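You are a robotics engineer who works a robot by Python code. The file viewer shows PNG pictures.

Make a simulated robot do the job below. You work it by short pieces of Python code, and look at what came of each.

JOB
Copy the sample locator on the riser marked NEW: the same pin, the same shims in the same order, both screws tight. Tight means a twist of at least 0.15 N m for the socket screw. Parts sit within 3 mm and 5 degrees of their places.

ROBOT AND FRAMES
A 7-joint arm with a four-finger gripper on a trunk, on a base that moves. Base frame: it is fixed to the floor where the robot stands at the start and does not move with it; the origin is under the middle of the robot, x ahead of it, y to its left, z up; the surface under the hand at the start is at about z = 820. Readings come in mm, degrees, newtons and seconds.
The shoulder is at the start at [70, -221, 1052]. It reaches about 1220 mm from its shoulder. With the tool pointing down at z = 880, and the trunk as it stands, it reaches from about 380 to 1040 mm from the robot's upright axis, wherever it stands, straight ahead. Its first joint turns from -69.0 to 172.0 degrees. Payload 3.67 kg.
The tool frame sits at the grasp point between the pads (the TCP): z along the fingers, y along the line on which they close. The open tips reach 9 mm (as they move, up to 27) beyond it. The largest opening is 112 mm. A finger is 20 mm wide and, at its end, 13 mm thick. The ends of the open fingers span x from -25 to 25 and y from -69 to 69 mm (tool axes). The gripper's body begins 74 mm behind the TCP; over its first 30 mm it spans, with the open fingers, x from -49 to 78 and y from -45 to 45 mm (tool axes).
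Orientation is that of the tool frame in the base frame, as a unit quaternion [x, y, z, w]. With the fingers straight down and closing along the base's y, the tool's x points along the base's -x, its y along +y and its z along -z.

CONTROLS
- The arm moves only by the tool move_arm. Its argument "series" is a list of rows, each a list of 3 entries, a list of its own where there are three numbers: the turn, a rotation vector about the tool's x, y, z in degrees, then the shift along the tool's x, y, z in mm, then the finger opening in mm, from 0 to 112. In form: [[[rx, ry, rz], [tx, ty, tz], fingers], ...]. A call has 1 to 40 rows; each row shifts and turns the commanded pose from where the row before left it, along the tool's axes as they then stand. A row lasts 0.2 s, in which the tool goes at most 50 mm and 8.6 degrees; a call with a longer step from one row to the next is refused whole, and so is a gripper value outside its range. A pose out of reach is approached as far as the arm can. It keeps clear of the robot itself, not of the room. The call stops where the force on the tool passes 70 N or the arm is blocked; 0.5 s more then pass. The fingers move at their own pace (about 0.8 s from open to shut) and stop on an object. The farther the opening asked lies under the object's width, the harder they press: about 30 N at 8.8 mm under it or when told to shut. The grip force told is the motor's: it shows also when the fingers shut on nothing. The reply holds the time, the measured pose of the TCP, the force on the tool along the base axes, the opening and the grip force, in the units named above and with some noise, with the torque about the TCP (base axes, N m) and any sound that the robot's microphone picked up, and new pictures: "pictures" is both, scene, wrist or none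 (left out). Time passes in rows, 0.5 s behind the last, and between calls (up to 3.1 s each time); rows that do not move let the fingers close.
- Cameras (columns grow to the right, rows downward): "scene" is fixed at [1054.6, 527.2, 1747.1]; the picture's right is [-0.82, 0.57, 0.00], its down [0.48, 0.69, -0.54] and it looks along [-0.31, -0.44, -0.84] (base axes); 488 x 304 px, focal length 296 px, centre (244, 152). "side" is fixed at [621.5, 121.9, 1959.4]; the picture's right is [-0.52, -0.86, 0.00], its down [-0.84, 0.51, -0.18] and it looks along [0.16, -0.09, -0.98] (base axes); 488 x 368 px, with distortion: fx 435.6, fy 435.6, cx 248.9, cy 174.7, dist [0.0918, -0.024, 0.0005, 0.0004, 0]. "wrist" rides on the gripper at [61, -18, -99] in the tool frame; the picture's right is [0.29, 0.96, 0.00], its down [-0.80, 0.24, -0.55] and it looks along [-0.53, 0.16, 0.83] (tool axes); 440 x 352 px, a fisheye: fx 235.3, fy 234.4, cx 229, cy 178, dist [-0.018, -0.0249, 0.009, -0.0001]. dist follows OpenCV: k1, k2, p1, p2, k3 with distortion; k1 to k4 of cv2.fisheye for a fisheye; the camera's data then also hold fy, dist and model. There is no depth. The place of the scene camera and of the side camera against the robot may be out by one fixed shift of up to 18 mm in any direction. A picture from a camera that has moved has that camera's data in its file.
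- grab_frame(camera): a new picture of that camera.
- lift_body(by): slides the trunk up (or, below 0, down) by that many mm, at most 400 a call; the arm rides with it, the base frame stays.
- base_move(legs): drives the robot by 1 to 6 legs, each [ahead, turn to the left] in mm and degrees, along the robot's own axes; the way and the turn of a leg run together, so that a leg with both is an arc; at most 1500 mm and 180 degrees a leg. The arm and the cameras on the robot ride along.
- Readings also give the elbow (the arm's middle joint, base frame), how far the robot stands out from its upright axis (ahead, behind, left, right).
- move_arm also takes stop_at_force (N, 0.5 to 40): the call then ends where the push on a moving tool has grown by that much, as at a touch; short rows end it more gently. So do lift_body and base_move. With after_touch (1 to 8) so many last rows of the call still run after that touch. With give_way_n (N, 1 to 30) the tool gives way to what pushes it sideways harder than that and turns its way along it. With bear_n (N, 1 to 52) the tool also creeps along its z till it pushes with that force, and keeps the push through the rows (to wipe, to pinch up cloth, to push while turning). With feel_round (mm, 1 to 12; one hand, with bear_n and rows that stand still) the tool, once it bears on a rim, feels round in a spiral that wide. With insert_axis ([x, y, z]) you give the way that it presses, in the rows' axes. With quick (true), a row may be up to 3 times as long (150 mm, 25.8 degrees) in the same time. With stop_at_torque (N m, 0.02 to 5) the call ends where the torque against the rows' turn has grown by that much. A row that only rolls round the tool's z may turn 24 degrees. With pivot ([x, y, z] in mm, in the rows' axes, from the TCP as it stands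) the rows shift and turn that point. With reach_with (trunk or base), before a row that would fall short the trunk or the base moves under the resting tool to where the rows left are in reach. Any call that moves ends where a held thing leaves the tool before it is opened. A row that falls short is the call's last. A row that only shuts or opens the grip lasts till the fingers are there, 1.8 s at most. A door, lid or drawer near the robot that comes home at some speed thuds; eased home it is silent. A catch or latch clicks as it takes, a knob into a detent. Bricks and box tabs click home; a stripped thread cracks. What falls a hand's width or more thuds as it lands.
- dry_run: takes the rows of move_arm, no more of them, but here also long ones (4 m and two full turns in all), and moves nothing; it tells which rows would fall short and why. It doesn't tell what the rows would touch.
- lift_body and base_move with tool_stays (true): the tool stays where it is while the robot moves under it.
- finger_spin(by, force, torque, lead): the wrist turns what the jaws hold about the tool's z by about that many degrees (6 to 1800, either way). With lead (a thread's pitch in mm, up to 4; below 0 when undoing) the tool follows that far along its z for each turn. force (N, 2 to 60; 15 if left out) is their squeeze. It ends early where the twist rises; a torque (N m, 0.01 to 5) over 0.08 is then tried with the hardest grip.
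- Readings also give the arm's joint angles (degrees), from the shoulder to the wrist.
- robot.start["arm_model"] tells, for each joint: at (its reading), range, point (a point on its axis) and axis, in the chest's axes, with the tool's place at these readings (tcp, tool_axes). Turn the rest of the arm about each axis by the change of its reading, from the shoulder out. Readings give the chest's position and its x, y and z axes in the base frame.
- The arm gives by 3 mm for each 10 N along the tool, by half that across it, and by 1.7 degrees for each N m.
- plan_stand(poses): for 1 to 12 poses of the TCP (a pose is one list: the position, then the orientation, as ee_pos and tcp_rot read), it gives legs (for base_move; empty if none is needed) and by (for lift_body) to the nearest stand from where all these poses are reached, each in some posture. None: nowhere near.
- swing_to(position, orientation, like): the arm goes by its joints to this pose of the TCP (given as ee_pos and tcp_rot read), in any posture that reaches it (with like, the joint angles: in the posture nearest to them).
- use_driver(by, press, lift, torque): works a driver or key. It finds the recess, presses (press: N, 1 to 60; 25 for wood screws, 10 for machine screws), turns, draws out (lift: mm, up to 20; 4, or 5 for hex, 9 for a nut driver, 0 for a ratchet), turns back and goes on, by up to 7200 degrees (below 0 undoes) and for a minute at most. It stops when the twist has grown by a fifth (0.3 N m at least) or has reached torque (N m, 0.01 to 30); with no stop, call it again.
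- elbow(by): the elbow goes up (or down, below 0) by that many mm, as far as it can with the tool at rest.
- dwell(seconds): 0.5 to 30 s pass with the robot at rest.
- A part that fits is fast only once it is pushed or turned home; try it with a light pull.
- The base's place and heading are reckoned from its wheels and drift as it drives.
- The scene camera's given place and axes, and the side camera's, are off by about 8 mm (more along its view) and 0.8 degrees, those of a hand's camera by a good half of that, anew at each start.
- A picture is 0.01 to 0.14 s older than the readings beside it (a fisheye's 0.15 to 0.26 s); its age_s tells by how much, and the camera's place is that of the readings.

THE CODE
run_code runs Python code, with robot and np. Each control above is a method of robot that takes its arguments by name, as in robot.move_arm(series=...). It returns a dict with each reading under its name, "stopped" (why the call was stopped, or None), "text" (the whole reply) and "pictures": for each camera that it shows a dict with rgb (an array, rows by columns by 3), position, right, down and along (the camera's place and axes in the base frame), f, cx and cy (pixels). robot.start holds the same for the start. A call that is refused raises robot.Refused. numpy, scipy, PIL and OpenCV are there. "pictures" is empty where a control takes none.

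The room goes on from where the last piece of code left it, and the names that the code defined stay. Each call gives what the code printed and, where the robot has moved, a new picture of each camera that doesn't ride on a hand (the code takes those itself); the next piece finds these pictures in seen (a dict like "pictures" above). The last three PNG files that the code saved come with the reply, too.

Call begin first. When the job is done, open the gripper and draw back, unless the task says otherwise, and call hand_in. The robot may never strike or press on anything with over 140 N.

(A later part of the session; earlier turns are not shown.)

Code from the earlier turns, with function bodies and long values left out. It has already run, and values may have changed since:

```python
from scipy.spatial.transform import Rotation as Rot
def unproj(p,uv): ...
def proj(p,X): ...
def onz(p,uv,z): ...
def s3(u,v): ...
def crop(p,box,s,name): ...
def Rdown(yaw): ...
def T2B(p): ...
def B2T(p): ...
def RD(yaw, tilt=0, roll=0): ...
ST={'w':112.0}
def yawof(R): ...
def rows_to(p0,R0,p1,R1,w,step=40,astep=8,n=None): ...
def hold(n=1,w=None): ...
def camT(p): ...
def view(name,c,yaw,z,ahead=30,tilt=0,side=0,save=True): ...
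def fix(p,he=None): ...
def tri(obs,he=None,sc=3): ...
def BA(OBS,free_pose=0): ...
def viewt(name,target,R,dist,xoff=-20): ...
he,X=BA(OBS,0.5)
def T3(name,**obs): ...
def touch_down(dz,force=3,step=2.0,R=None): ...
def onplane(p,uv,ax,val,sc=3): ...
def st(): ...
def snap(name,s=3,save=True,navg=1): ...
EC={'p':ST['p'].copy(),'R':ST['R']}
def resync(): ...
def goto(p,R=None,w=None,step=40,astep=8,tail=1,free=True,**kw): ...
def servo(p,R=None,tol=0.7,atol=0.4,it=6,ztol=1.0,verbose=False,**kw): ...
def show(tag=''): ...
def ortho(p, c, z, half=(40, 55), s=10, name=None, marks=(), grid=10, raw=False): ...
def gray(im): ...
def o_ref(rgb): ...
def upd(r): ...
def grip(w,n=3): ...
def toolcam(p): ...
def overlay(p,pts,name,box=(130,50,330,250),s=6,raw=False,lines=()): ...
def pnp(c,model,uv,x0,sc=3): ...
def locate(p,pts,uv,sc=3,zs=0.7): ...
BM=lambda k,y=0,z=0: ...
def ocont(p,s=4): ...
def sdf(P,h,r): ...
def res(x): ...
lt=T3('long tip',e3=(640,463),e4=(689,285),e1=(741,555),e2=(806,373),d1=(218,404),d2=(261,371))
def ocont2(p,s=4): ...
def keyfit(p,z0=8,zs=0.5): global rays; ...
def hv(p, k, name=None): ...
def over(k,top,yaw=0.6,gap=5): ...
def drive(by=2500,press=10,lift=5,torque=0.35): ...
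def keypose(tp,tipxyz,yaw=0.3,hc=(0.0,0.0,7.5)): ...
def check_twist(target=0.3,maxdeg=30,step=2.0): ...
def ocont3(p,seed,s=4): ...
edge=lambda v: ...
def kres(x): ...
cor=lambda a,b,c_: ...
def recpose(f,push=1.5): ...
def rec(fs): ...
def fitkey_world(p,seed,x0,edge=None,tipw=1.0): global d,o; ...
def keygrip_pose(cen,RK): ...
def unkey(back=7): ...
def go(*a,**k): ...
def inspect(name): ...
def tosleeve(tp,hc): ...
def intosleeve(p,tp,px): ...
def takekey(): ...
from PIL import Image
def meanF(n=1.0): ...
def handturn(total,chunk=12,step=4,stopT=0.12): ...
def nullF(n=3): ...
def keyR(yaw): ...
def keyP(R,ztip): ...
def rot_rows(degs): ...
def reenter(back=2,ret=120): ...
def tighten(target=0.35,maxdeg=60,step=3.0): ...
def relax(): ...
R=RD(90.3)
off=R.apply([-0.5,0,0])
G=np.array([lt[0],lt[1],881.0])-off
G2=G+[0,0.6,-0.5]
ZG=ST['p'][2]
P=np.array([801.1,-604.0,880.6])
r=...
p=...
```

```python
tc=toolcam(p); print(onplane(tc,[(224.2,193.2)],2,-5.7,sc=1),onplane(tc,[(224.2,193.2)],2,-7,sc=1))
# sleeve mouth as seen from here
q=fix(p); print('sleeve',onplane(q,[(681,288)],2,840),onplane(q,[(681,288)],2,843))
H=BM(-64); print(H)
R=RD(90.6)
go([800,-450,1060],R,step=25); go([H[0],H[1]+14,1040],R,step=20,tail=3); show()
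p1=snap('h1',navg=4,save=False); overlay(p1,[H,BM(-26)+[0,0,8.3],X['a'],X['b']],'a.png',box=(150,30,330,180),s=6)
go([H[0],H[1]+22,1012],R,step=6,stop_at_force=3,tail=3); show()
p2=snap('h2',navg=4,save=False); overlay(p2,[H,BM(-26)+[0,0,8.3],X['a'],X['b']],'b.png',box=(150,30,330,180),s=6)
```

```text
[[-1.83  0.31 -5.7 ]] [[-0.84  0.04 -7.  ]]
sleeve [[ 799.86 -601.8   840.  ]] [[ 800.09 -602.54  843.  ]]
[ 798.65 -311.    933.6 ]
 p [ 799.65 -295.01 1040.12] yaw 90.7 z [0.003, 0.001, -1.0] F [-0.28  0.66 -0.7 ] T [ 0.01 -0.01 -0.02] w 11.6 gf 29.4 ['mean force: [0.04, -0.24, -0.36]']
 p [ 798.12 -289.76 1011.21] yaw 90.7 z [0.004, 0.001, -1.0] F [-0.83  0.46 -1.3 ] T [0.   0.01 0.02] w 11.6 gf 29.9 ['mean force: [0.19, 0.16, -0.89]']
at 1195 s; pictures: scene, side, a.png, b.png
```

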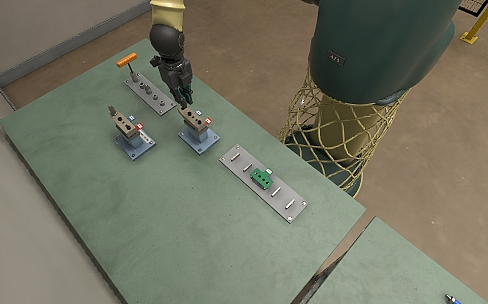

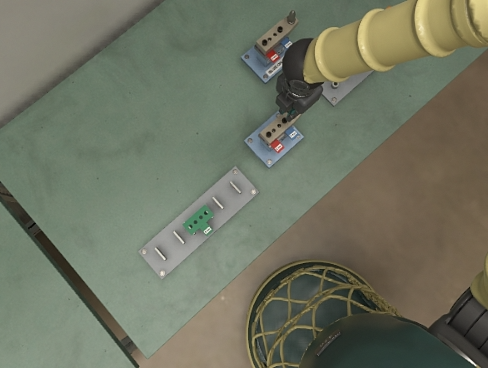

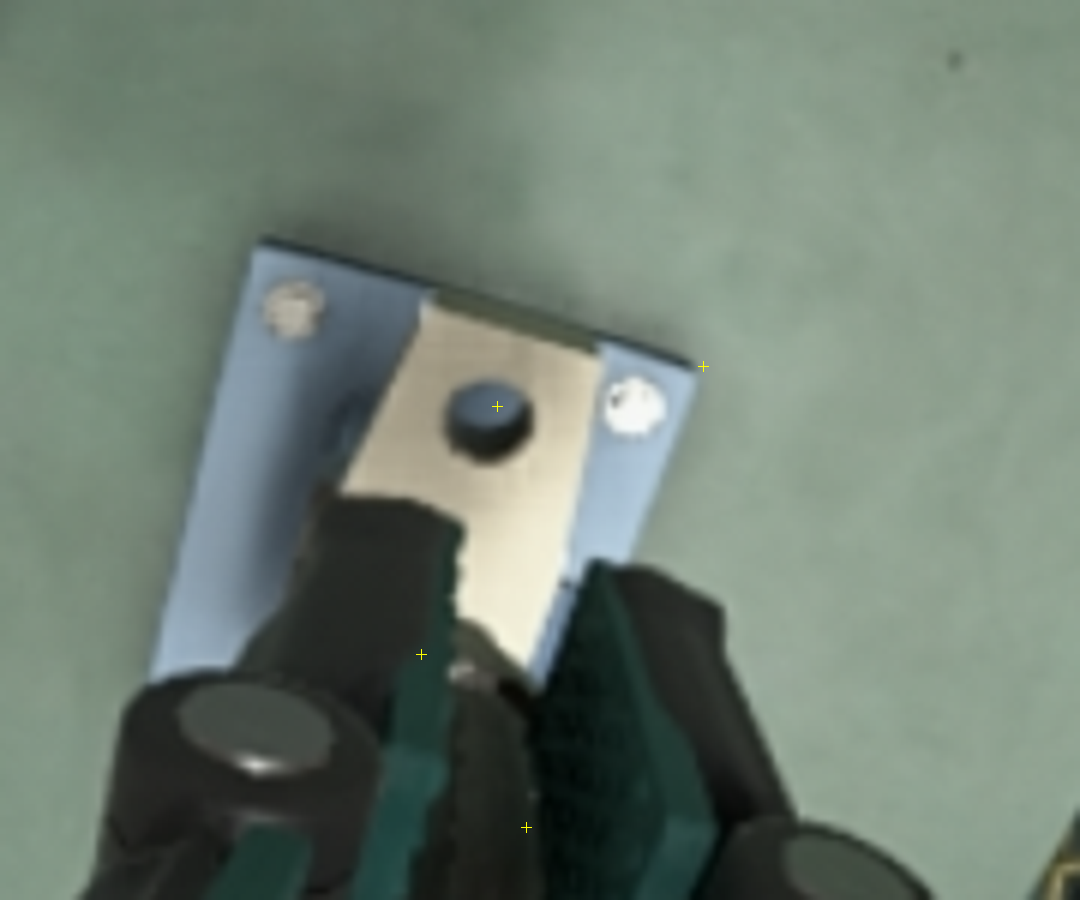

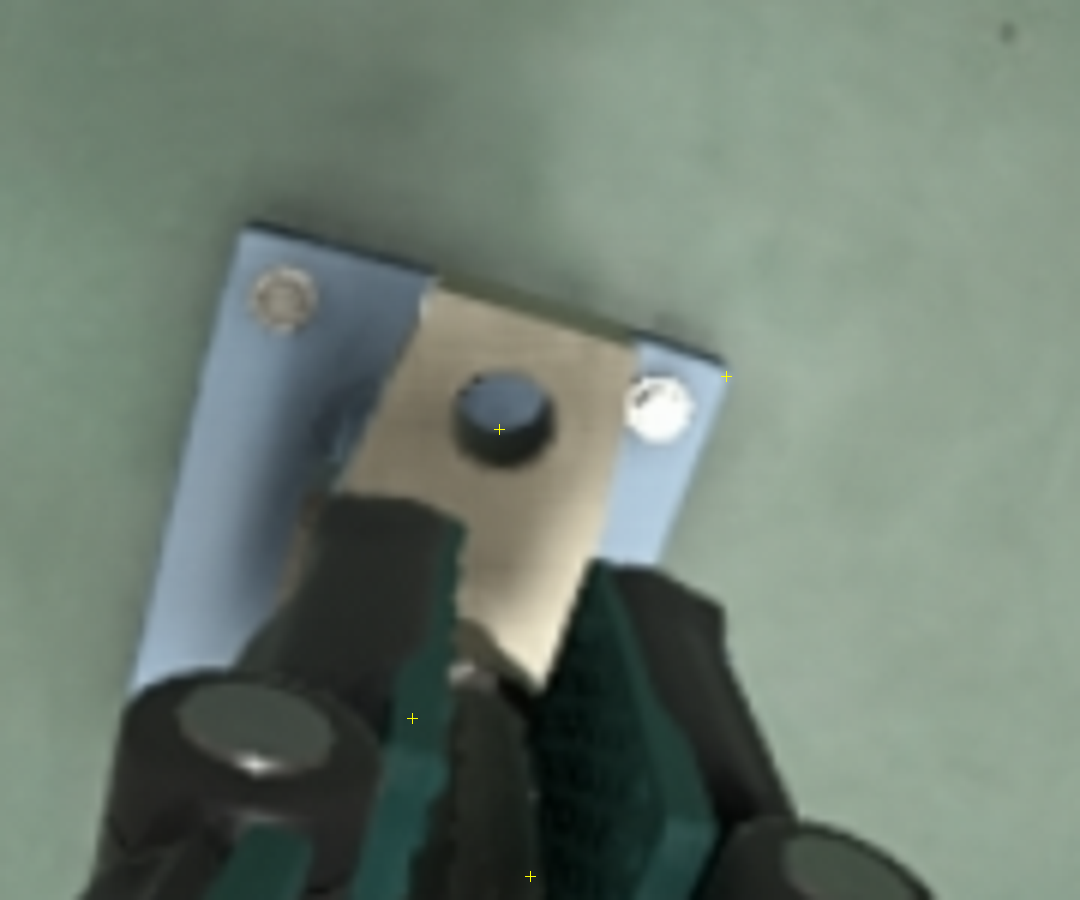

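```python
r=upd(robot.dwell(seconds=0.5))
ps=[snap('h3',navg=2,save=False) for i in range(5)]
print([pp['tcp'].round(1) for pp in ps])
hs=np.array([onplane(fix(pp),[(233.5,99.2)],2,933.9,sc=1)[0] for pp in ps]); print(hs,hs.mean(0))
print(onplane(fix(p1),[(150+489/6-0.5,30+421/6-0.5)],2,933.9,sc=1))
overlay(ps[-1],[H,BM(-26)+[0,0,8.3],X['a'],X['b']],'b.png',box=(150,30,330,180),s=6)
tc=toolcam(ps[-1]); print('hole in tool',onplane(tc,[(233.5,99.2)],2,np.mean([pp['tcp'][2] for pp in ps])-933.9,sc=1))
```

```text
[array([ 797.7, -290.8, 1010.4]), array([ 797.7, -290.8, 1010.4]), array([ 797.7, -290.8, 1010.4]), array([ 797.7, -290.8, 1010.4]), array([ 797.7, -290.8, 1010.4])]
[[ 798.72 -312.7   933.9 ]
 [ 798.72 -312.7   933.9 ]
 [ 798.72 -312.7   933.9 ]
 [ 798.72 -312.7   933.9 ]
 [ 798.72 -312.7   933.9 ]] [ 798.72 -312.7   933.9 ]
[[ 799.1  -308.57  933.9 ]]
hole in tool [[22.05 -0.53 76.51]]
at 1195 s; pictures: scene, side, b.png
```

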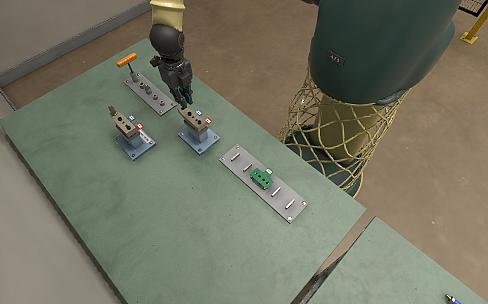

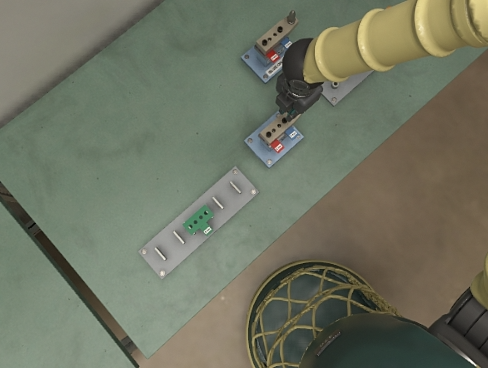

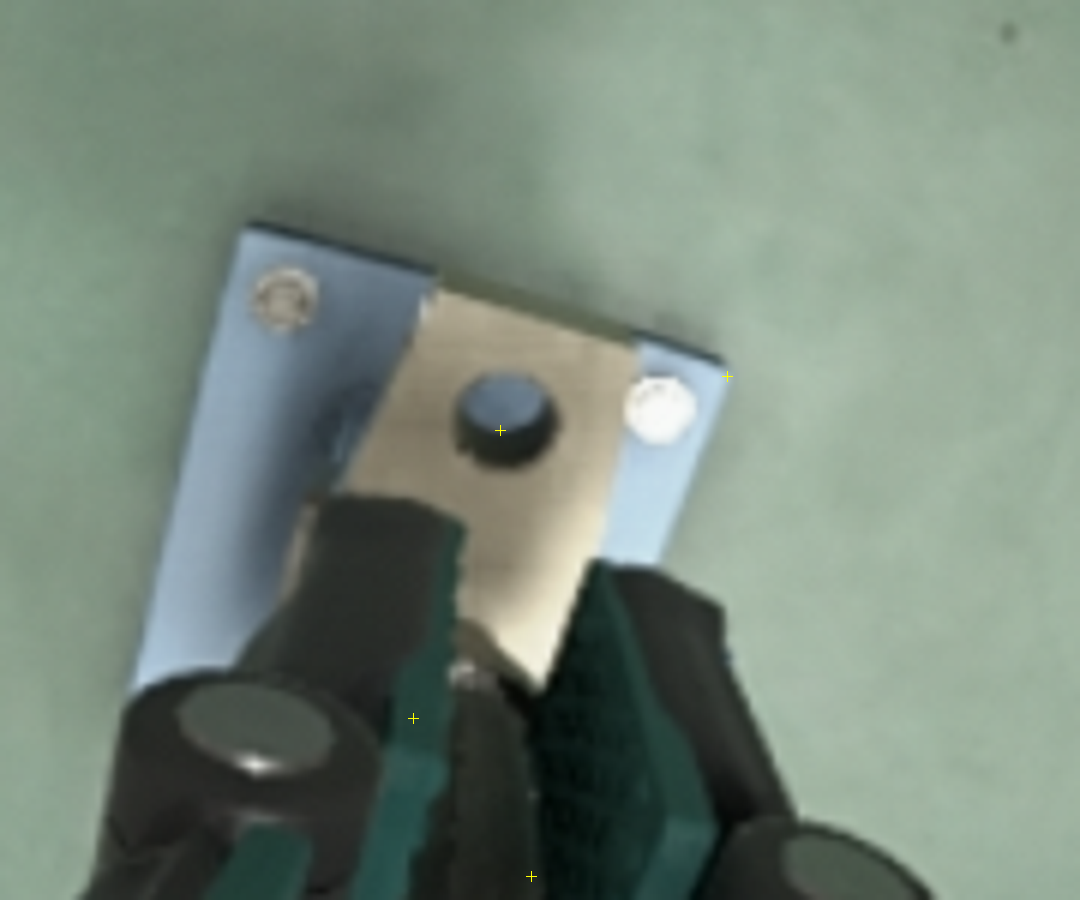

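```python
R=RD(90.4)
Hc=np.array([798.8,-311.1,0])-R.apply([-0.6,0,0]); Hc[2]=0
go(Hc+[0,0,1005],R,step=5,stop_at_force=3); go(Hc+[0,0,996],R,step=2,stop_at_force=2.5); servo(Hc+[0,0,996],R,tol=0.5); show('above')
r=goto(Hc+[0,0,968],R,step=1.0,stop_at_force=3,free=False,tail=2); show('down')
p=snap('h4',navg=3,save=False); overlay(p,[H],'b.png',box=(150,60,330,210),s=6)
```

```text
above p [ 799.13 -311.81  995.57] yaw 90.5 z [-0.002, -0.001, -1.0] F [ 0.55  0.2  -0.1 ] T [ 0.    0.01 -0.01] w 11.6 gf 30.0 ['mean force: [-0.05, 0.21, -0.4]']
STOPPED stopped in row 15: the force on the tool changed by as much as was asked; the commanded pose now lies on the row's line, as far along as the tool got []
down p [ 798.3  -311.25  984.6 ] yaw 90.5 z [-0.0, 0.0, -1.0] F [ 0.59  1.01 -0.3 ] T [ 0.   -0.05 -0.01] w 11.6 gf 30.0 ["stopped in row 15: the force on the tool changed by as much as was asked; the commanded pose now lies on the row's line, as far along as the tool got"]
at 1206 s; pictures: scene, side, b.png
```

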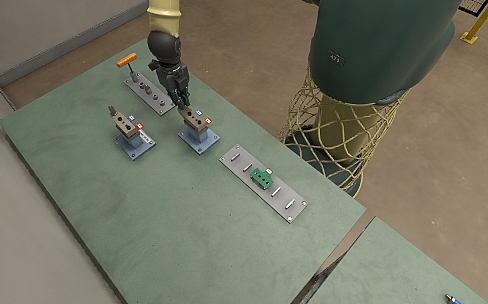

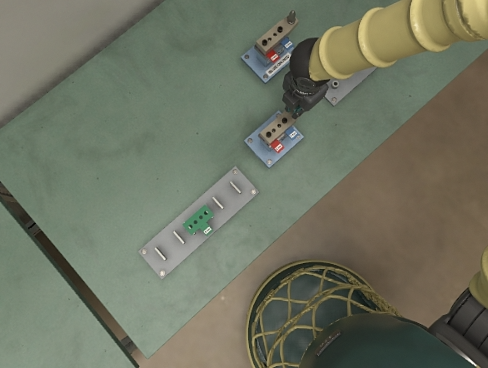

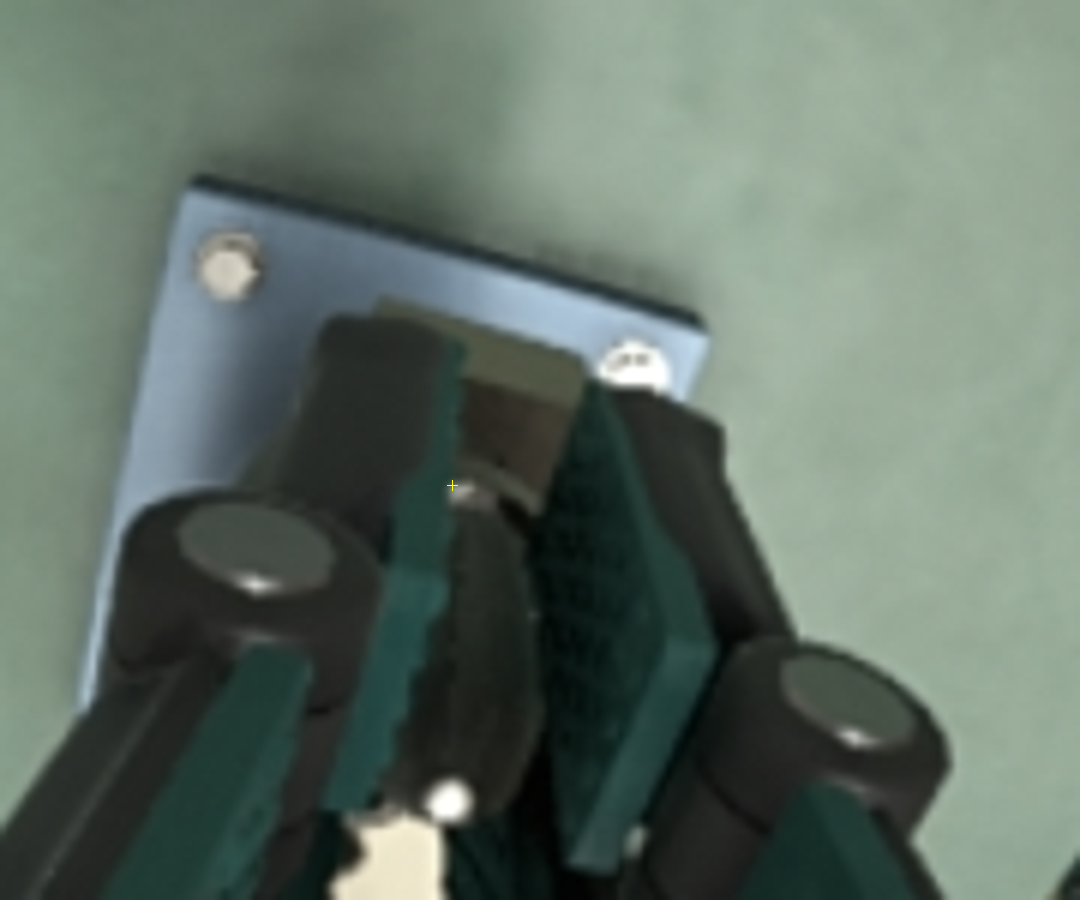

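```python
for i in range(3):
    r=upd(robot.move_arm(series=hold(6,0),bear_n=6)); show('bear')
resync()
```

```text
bear p [ 798.44 -310.94  979.67] yaw 90.5 z [0.001, 0.004, -1.0] F [0.44 3.48 1.9 ] T [ 0.15 -0.05  0.  ] w 11.6 gf 29.5 ['mean force: [0.03, 2.74, 1.15]']
bear p [ 797.63 -310.45  977.69] yaw 90.6 z [0.001, 0.004, -1.0] F [1.35 2.9  2.5 ] T [ 0.14 -0.06 -0.01] w 11.6 gf 29.7 ['mean force: [0.45, 3.19, 3.1]']
bear p [ 798.18 -310.45  973.64] yaw 90.6 z [0.002, 0.003, -1.0] F [1.92 3.2  3.6 ] T [ 0.17 -0.07  0.  ] w 11.6 gf 29.0 ['mean force: [0.64, 3.11, 2.71]']
at 1210 s; pictures: scene, side
```

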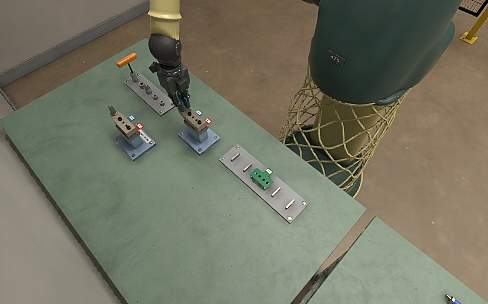

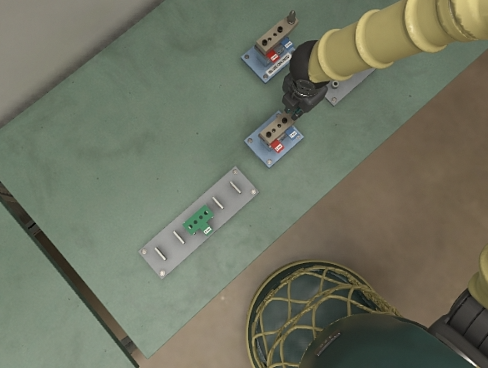

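```python
goto(EC['p']+[0.2,0.8,0],EC['R'],step=1,tail=3,free=False); show('eased')
for n in (8,12,12):
    r=upd(robot.move_arm(series=hold(8,0),bear_n=n)); show('bear %d'%n)
resync()
p=snap('h5',navg=3,save=False); overlay(p,[H],'b.png',box=(150,60,330,210),s=6)
tc=toolcam(p)
```

```text
eased p [ 797.93 -310.43  973.42] yaw 90.5 z [-0.0, 0.0, -1.0] F [-0.12  0.43  4.4 ] T [0.07 0.02 0.  ] w 11.6 gf 30.2 ['mean force: [-0.24, 1.35, 3.39]']
bear 8 p [ 798.36 -311.47  973.09] yaw 90.5 z [-0.001, -0.001, -1.0] F [-0.33  0.98  6.9 ] T [0.02 0.01 0.  ] w 11.6 gf 29.3 ['mean force: [-0.34, 0.33, 5.96]']
bear 12 p [ 798.87 -309.97  971.99] yaw 90.6 z [-0.001, -0.002, -1.0] F [-0.29  0.05 11.2 ] T [ 0.03  0.03 -0.01] w 11.6 gf 30.2 ['mean force: [-0.71, 0.36, 10.17]']
bear 12 p [ 798.87 -309.97  971.94] yaw 90.6 z [-0.001, -0.002, -1.0] F [-1.13 -0.6  11.1 ] T [-0.03  0.02 -0.02] w 11.6 gf 30.3 ['mean force: [-0.63, -0.04, 11.11]']
at 1216 s; pictures: scene, side, b.png
```

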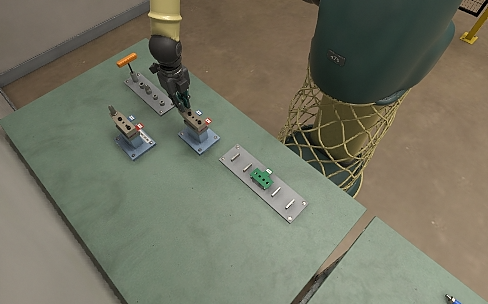

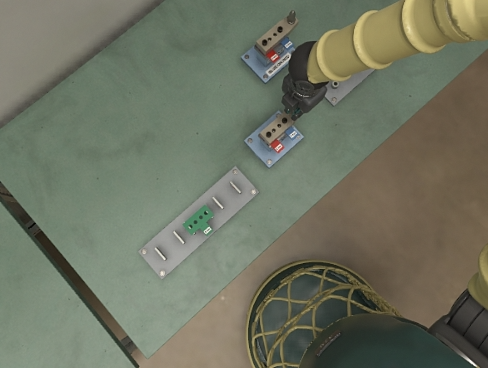

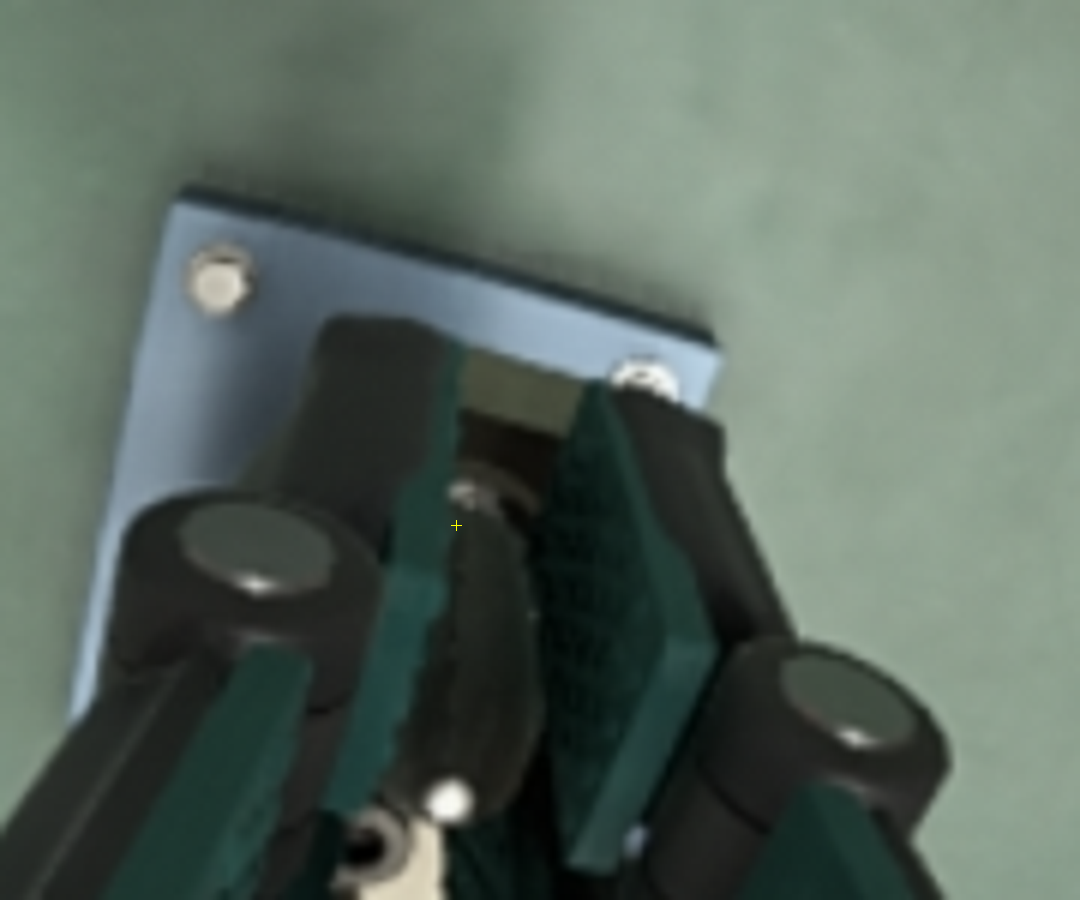

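```python
upd(robot.move_arm(series=[[[0,0,0],[0,0,-1.3],0]]*2+hold(3,0))); show('eased')
grip(20); grip(36); resync(); show('open')
go(EC['p']+[0,0,55],EC['R'],step=4,stop_at_force=3,free=False); show()
go([760,-300,1060],RD(45),step=20); go([715,-275,1040],RD(0.6),w=100,step=20)
# front view of NEW: look toward +u
Rv=RD(0.6)
go([715,-275,985],Rv,step=10,stop_at_force=4,tail=4); show()
pN=snap('fin_new',navg=4)
```

```text
eased p [ 798.88 -310.02  971.93] yaw 90.6 z [-0.002, -0.001, -1.0] F [-0.31 -0.04  3.3 ] T [-0.01  0.02  0.01] w 11.6 gf 29.8 ['mean force: [0.44, 0.57, 4.19]']
open p [ 797.34 -311.03  971.6 ] yaw 90.5 z [-0.002, 0.0, -1.0] F [-0.63 -0.09  0.2 ] T [-0.03  0.01 -0.04] w 36.3 gf 0.0 ['mean force: [-0.09, 0.1, -0.14]']
 p [ 797.53 -310.5  1024.79] yaw 90.6 z [-0.0, 0.001, -1.0] F [-0.56 -0.3   0.2 ] T [ 0.   -0.03 -0.03] w 36.3 gf 0.1 []
 p [ 715.9  -274.48  984.1 ] yaw 0.5 z [0.004, 0.0, -1.0] F [-1.16 -1.31 -0.1 ] T [-0.01  0.01  0.  ] w 99.7 gf 0.0 ['mean force: [0.06, -0.16, -0.08]']
at 1230 s; pictures: scene, side, fin_new.png
```

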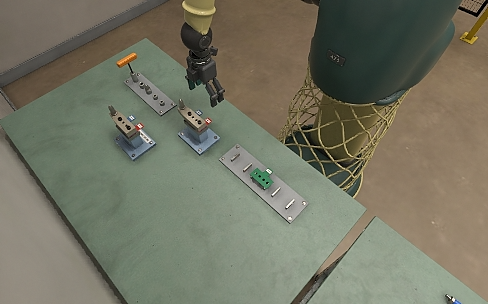

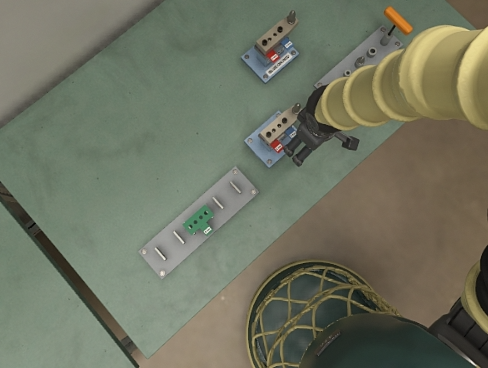

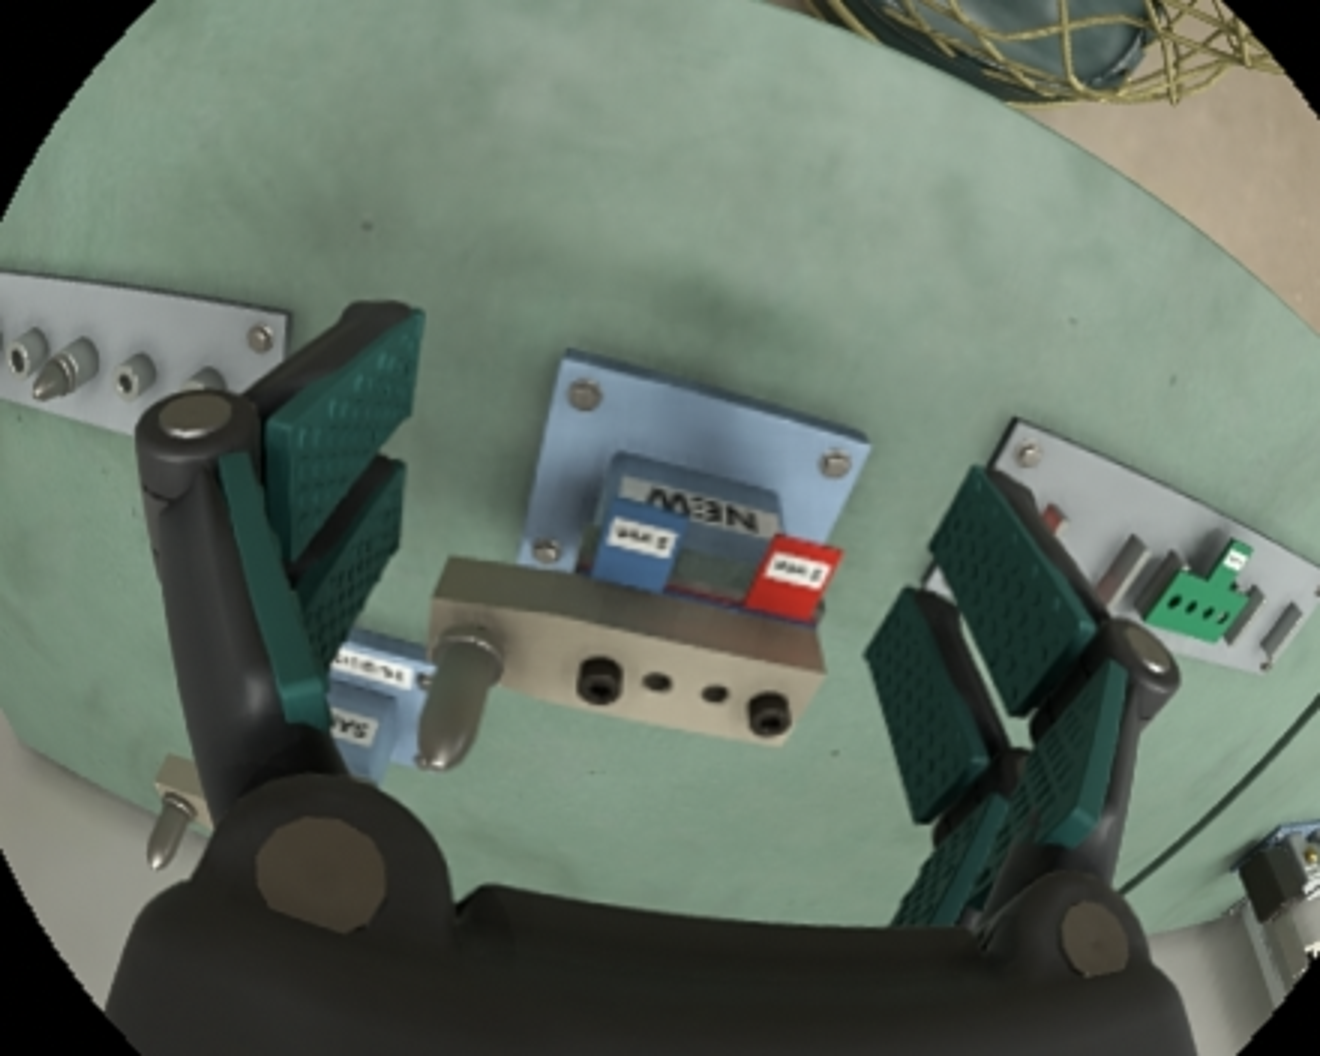

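```python
print({k:np.round(v,1) for k,v in X.items()})
go([715,-275,1070],Rv,step=15); go([897,-424,1070],Rv,step=25); go([897,-424,990],Rv,step=8,stop_at_force=3,tail=4); show()
pS=snap('fin_sample',navg=4)
```

```text
{'A': array([ 777., -287.,  908.]), 'B': array([ 775.9, -207.5,  908.5]), 'C': array([ 819.3, -207. ,  908.7]), 'D': array([ 820.2, -286.8,  908.5]), 'H1': array([ 798.2, -273.1,  909. ]), 'H2': array([ 797.8, -220.9,  908.9]), 'P1': array([ 797.7, -256.1,  929. ]), 'P2': array([ 797.7, -238.1,  929. ]), 'a': array([ 749.3, -309.7,  831.8]), 'b': array([ 748.1, -185.1,  831.5]), 'c': array([ 846.6, -184.1,  832.4]), 'd': array([ 847.9, -309. ,  832. ]), 'ra': array([ 760.1, -430.3,  824.3]), 'rd': array([ 838.3, -429. ,  824.8]), 'sa': array([ 718.2, -123.7,  824.3]), 'sd': array([ 811.3, -123.1,  825.3])}
 p [ 896.98 -423.54  987.73] yaw 0.6 z [-0.005, -0.002, -1.0] F [0.64 0.19 0.4 ] T [ 0.    0.   -0.02] w 99.7 gf 0.1 ['mean force: [0.25, 0.16, -0.16]']
at 1238 s; pictures: scene, side, fin_sample.png
```

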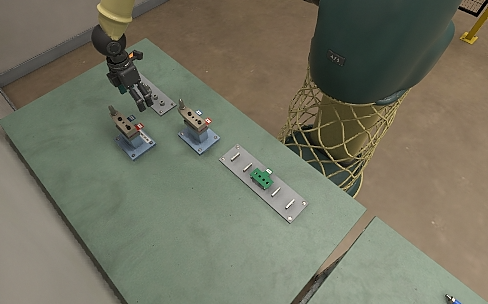

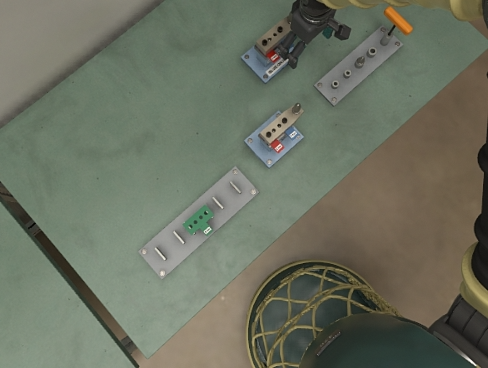

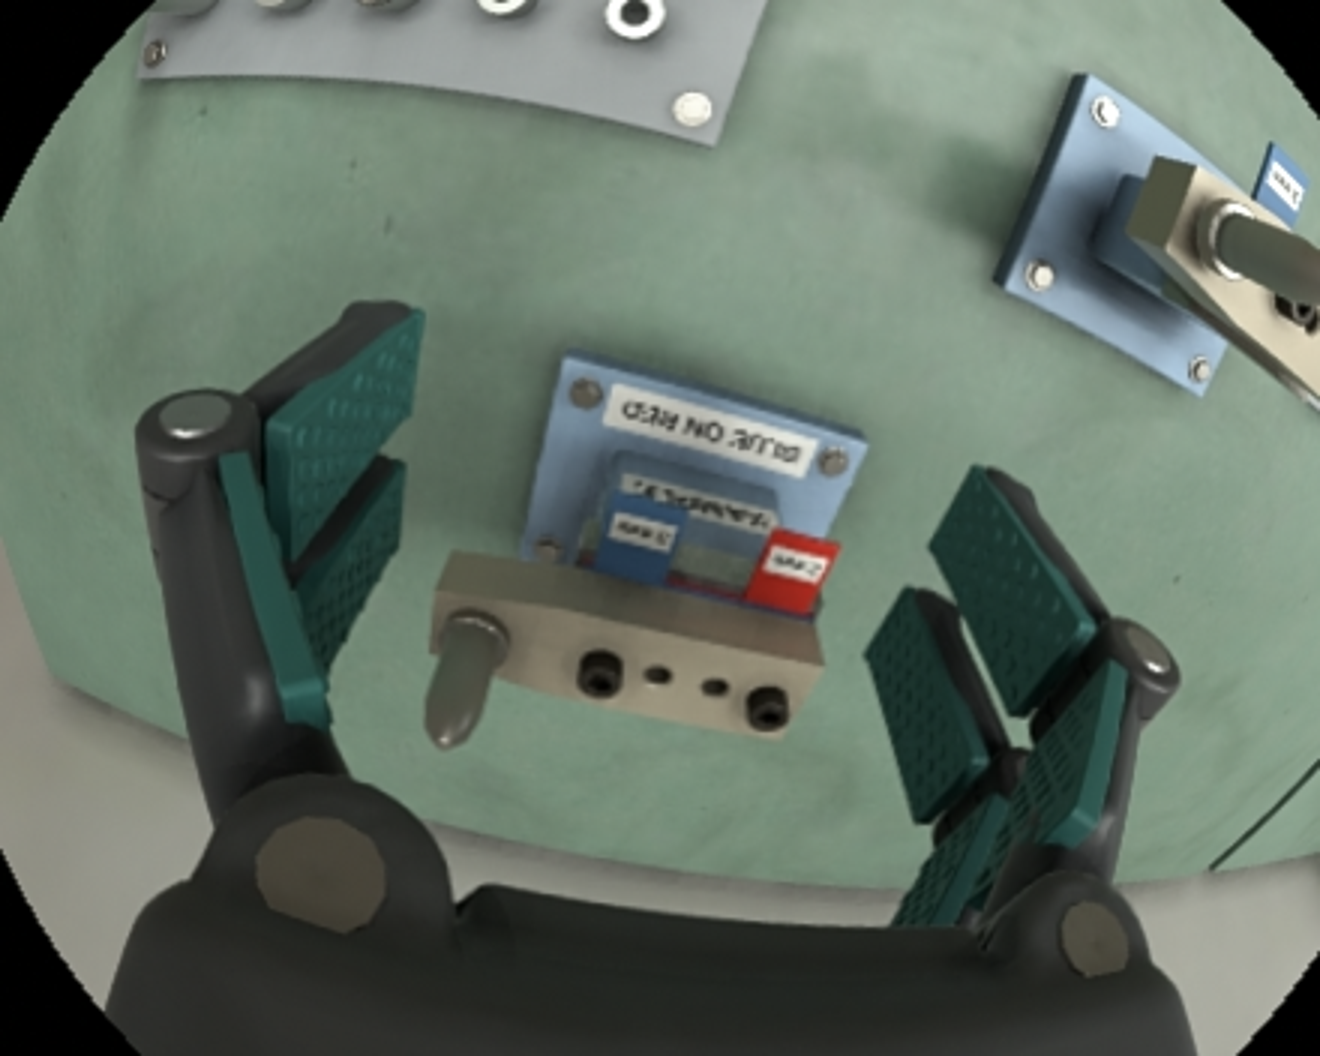

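```python
crop(pN,(130,175,215,265),8,'a.png'); crop(pS,(130,175,215,265),8,'b.png')
A=Image.open('a.png'); B=Image.open('b.png'); C=Image.new('RGB',(A.width*2,A.height)); C.paste(A,(0,0)); C.paste(B,(A.width,0)); C.save('c.png')
import os; os.remove('a.png'); os.remove('b.png')
```

```text
at 1238 s; pictures: c.png
```

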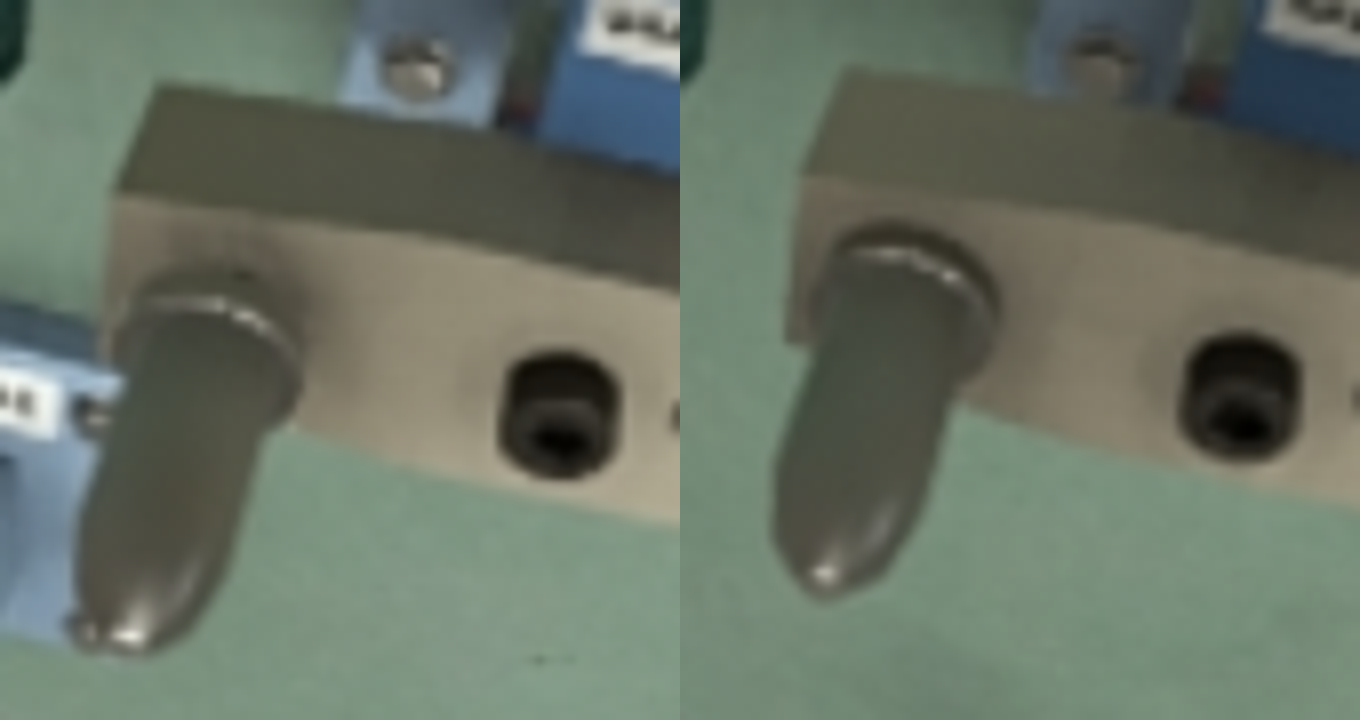

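```python
qN=fix(pN); qS=fix(pS)
print('NEW tip',onplane(qN,[(130+130/8-.5,175+640/8-.5)],0,798.7,sc=1),'screw',onplane(qN,[(130+562/8-.5,175+432/8-.5)],0,798.3,sc=1))
s=onplane(qS,[(130+562/8-.5,175+418/8-.5)],2,942.2,sc=1)[0]; print('sample screw',s,'tip',onplane(qS,[(130+143/8-.5,175+578/8-.5)],0,s[0]+0.4,sc=1))
t=40
Rt=Rot.from_rotvec([np.radians(t),0,0])*RD(90.5); print(Rt.apply([0,0,1]),Rt.apply([1,0,0]))
Pv=np.array([799,-385,945.]); print('cam',Pv+Rt.apply([61,-18,-99]),'tips',Pv+Rt.apply([[25,60,18],[-25,60,18],[25,-60,18]]))
go([897,-424,1070],Rv,step=15); go([810,-420,1070],RD(90.5),step=20); go([799,-395,1040],Rt,step=10,astep=6); show()
go(Pv,Rt,step=6,stop_at_force=3,tail=4); show()
pg=snap('gap',navg=5)
```

```text
NEW tip [[ 798.7  -310.54  979.21]] screw [[ 798.3  -272.58  940.54]]
sample screw [ 978.3  -422.32  942.2 ] tip [[ 978.7  -460.01  975.45]]
[ 0.    0.64 -0.77] [ 0.01 -0.77 -0.64]
cam [ 817.53 -495.24  981.73] tips [[ 739.22 -392.98  914.81]
 [ 738.78 -354.68  946.94]
 [ 859.22 -392.18  915.48]]
 p [ 799.72 -395.83 1040.45] yaw 90.5 z [0.001, 0.642, -0.767] F [0.02 0.1  0.4 ] T [ 0.01  0.01 -0.01] w 99.7 gf 0.1 []
 p [ 799.31 -383.04  943.47] yaw 90.5 z [-0.0, 0.642, -0.767] F [-0.46  0.29 -1.  ] T [-0.01  0.01  0.01] w 99.7 gf 0.0 ['mean force: [0.22, 0.11, -0.05]']
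at 1250 s; pictures: scene, side, gap.png
```

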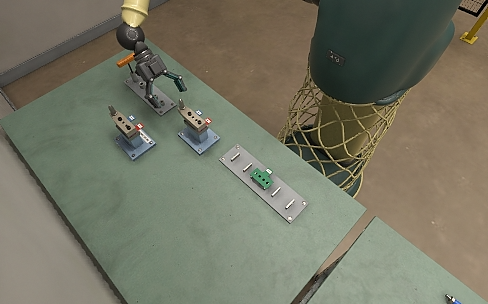

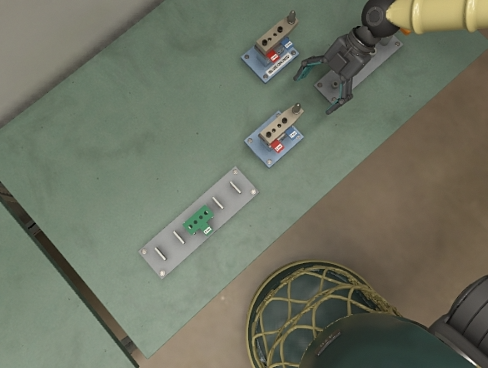

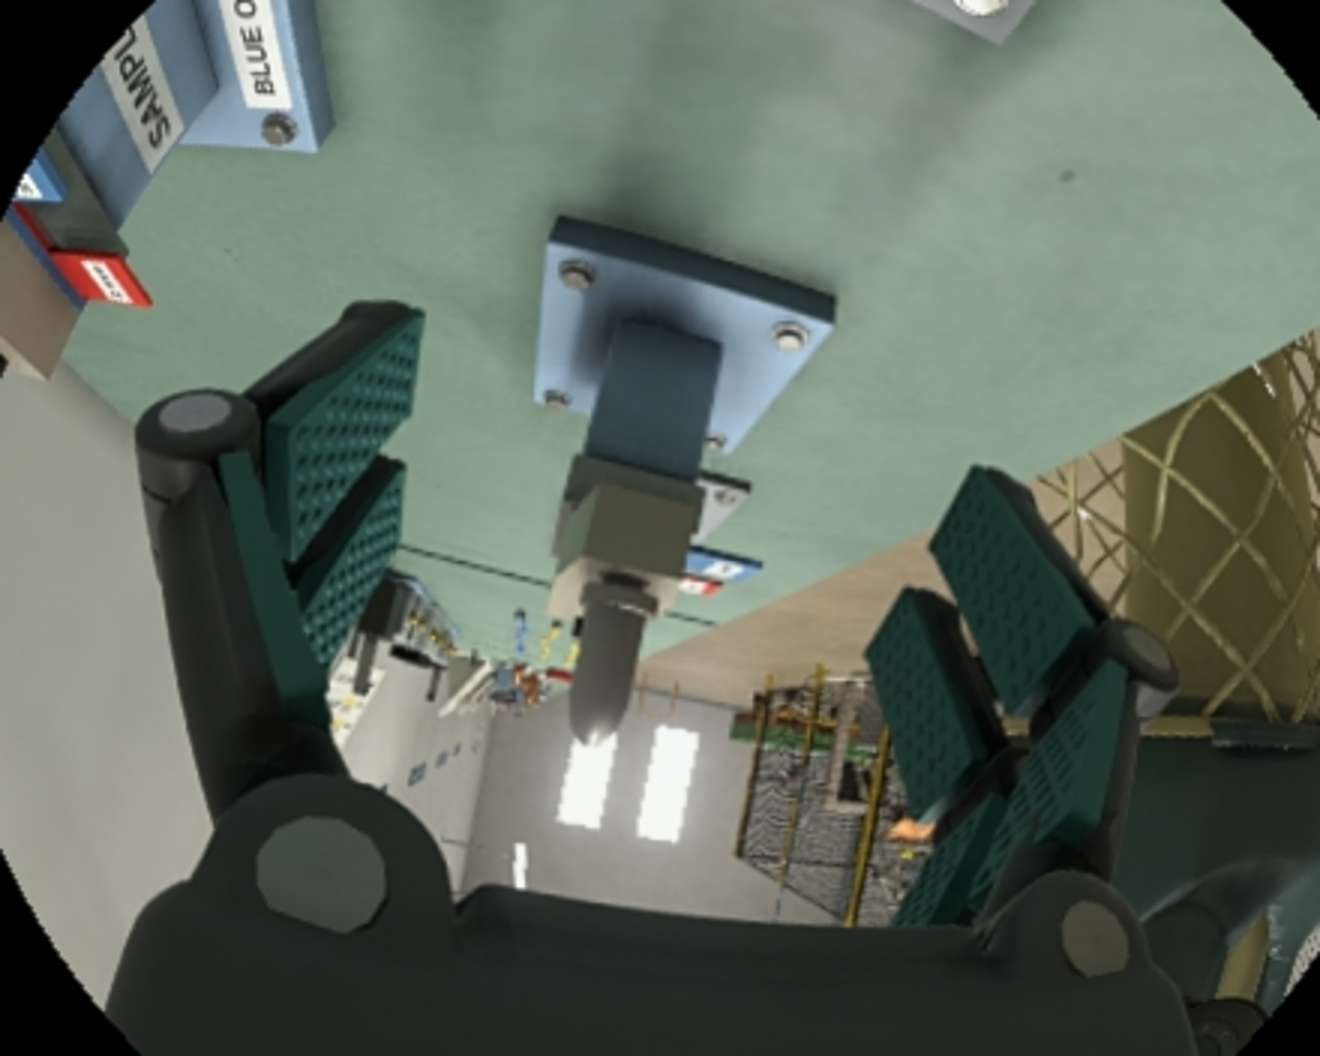

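```python
go([797,-358,920],Rt,step=4,stop_at_force=3,tail=4); show()
pg=snap('gap2',navg=6,save=False)
im=Image.fromarray(np.clip(255*(pg['rgb']/255.)**0.75,0,255).astype('uint8')).crop((165,160,255,275)); im=im.resize((im.width*9,im.height*9),Image.BICUBIC).rotate(180); im.save('a.png')
```

```text
p [ 796.91 -357.4   918.91] yaw 90.5 z [0.0, 0.641, -0.767] F [ 0.93 -0.48  0.2 ] T [ 0.    0.02 -0.01] w 99.7 gf 0.0 ['mean force: [0.14, 0.47, 0.11]']
at 1253 s; pictures: scene, side, a.png
```

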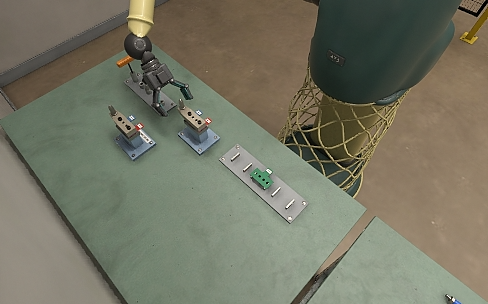

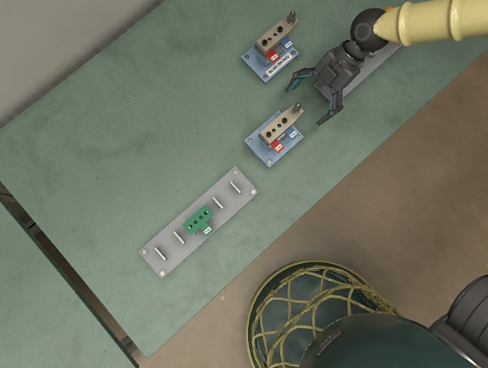

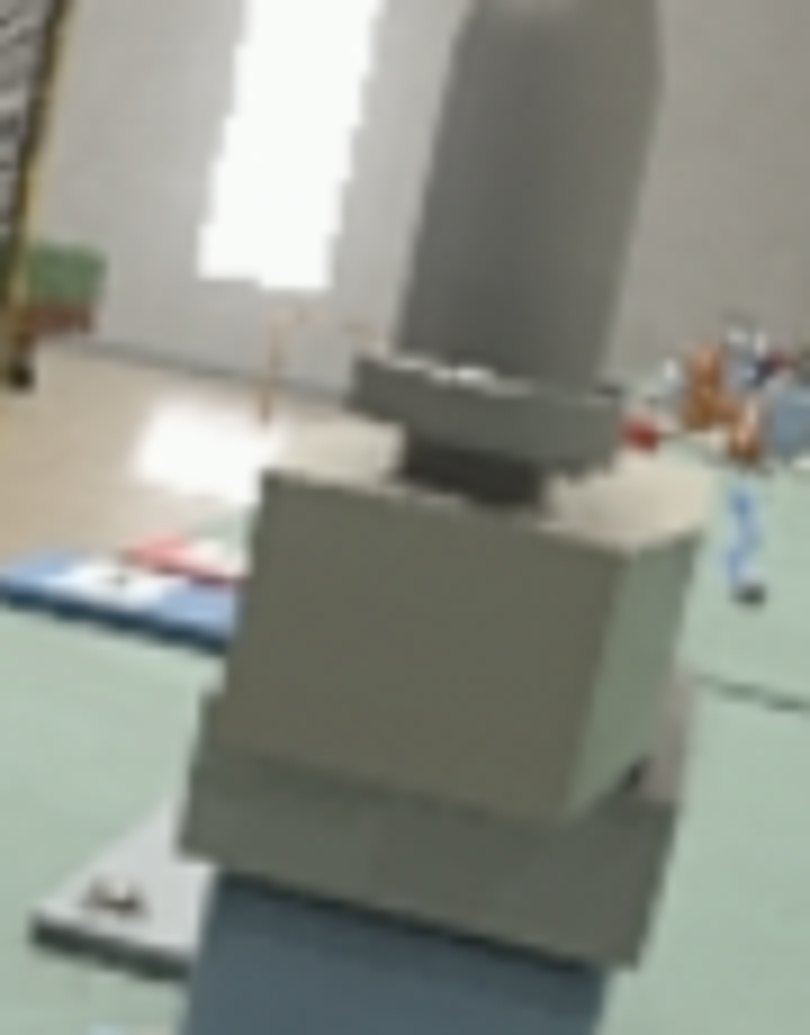

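```python
go([799,-385,945],Rt,step=6,stop_at_force=3); go([799,-395,1040],Rt,step=12)
R=RD(90.5); Hc=np.array([798.6,-310.8,0])
go([799,-380,1045],R,w=36,step=10,astep=6); go(Hc+[0,0,1030],R,step=12); servo(Hc+[0,0,1030],R); 
go(Hc+[0,0,985],R,step=4,stop_at_force=3); go(Hc+[0,0,971.3],R,step=1.5,stop_at_force=3); servo(Hc+[0,0,971.3],R,tol=0.5); show()
grip(20); show('20'); grip(14); show('14'); grip(0,5); show('0'); resync()
for i in range(2):
    upd(robot.dwell(seconds=1)); f=ST['f']
    if np.linalg.norm(f[:2])<1.5: break
    goto(EC['p']+np.r_[0.2*f[:2],0],EC['R'],step=1,tail=3,free=False); show('eased')
p=snap('h6',navg=3,save=False); overlay(p,[H],'b.png',box=(150,60,330,210),s=6)
```

```text
p [ 798.75 -311.02  970.8 ] yaw 90.6 z [0.001, -0.003, -1.0] F [-0.29 -0.46  1.  ] T [0.   0.   0.01] w 36.5 gf 0.0 []
20 p [ 799.   -311.5   970.32] yaw 90.6 z [-0.0, -0.003, -1.0] F [ 0.08 -0.12  0.1 ] T [-0.04  0.01 -0.02] w 20.5 gf 0.2 ['mean force: [0.25, 0.06, 0.13]']
14 p [ 799.21 -310.82  970.73] yaw 90.6 z [-0.0, -0.002, -1.0] F [ 0.56  0.3  -0.6 ] T [-0.   -0.01  0.01] w 14.4 gf 0.1 ['mean force: [-0.04, -0.27, 0.11]']
0 p [ 798.33 -310.54  971.46] yaw 90.5 z [-0.003, 0.001, -1.0] F [-3.04  1.68  1.1 ] T [ 0.06  0.11 -0.03] w 12.1 gf 30.2 ['mean force: [-2.02, 1.05, 0.28]']
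eased p [ 797.63 -310.59  971.35] yaw 90.6 z [0.002, -0.002, -1.0] F [ 1.49 -1.29  0.7 ] T [-0.03 -0.    0.02] w 12.1 gf 29.6 ['mean force: [0.98, -0.3, 0.8]']
eased p [ 797.65 -310.61  971.34] yaw 90.6 z [0.0, 0.0, -1.0] F [0.27 1.47 1.3 ] T [ 0.   -0.03  0.02] w 12.1 gf 29.3 ['mean force: [-0.17, 0.96, 0.92]']
at 1275 s; pictures: scene, side, b.png
```

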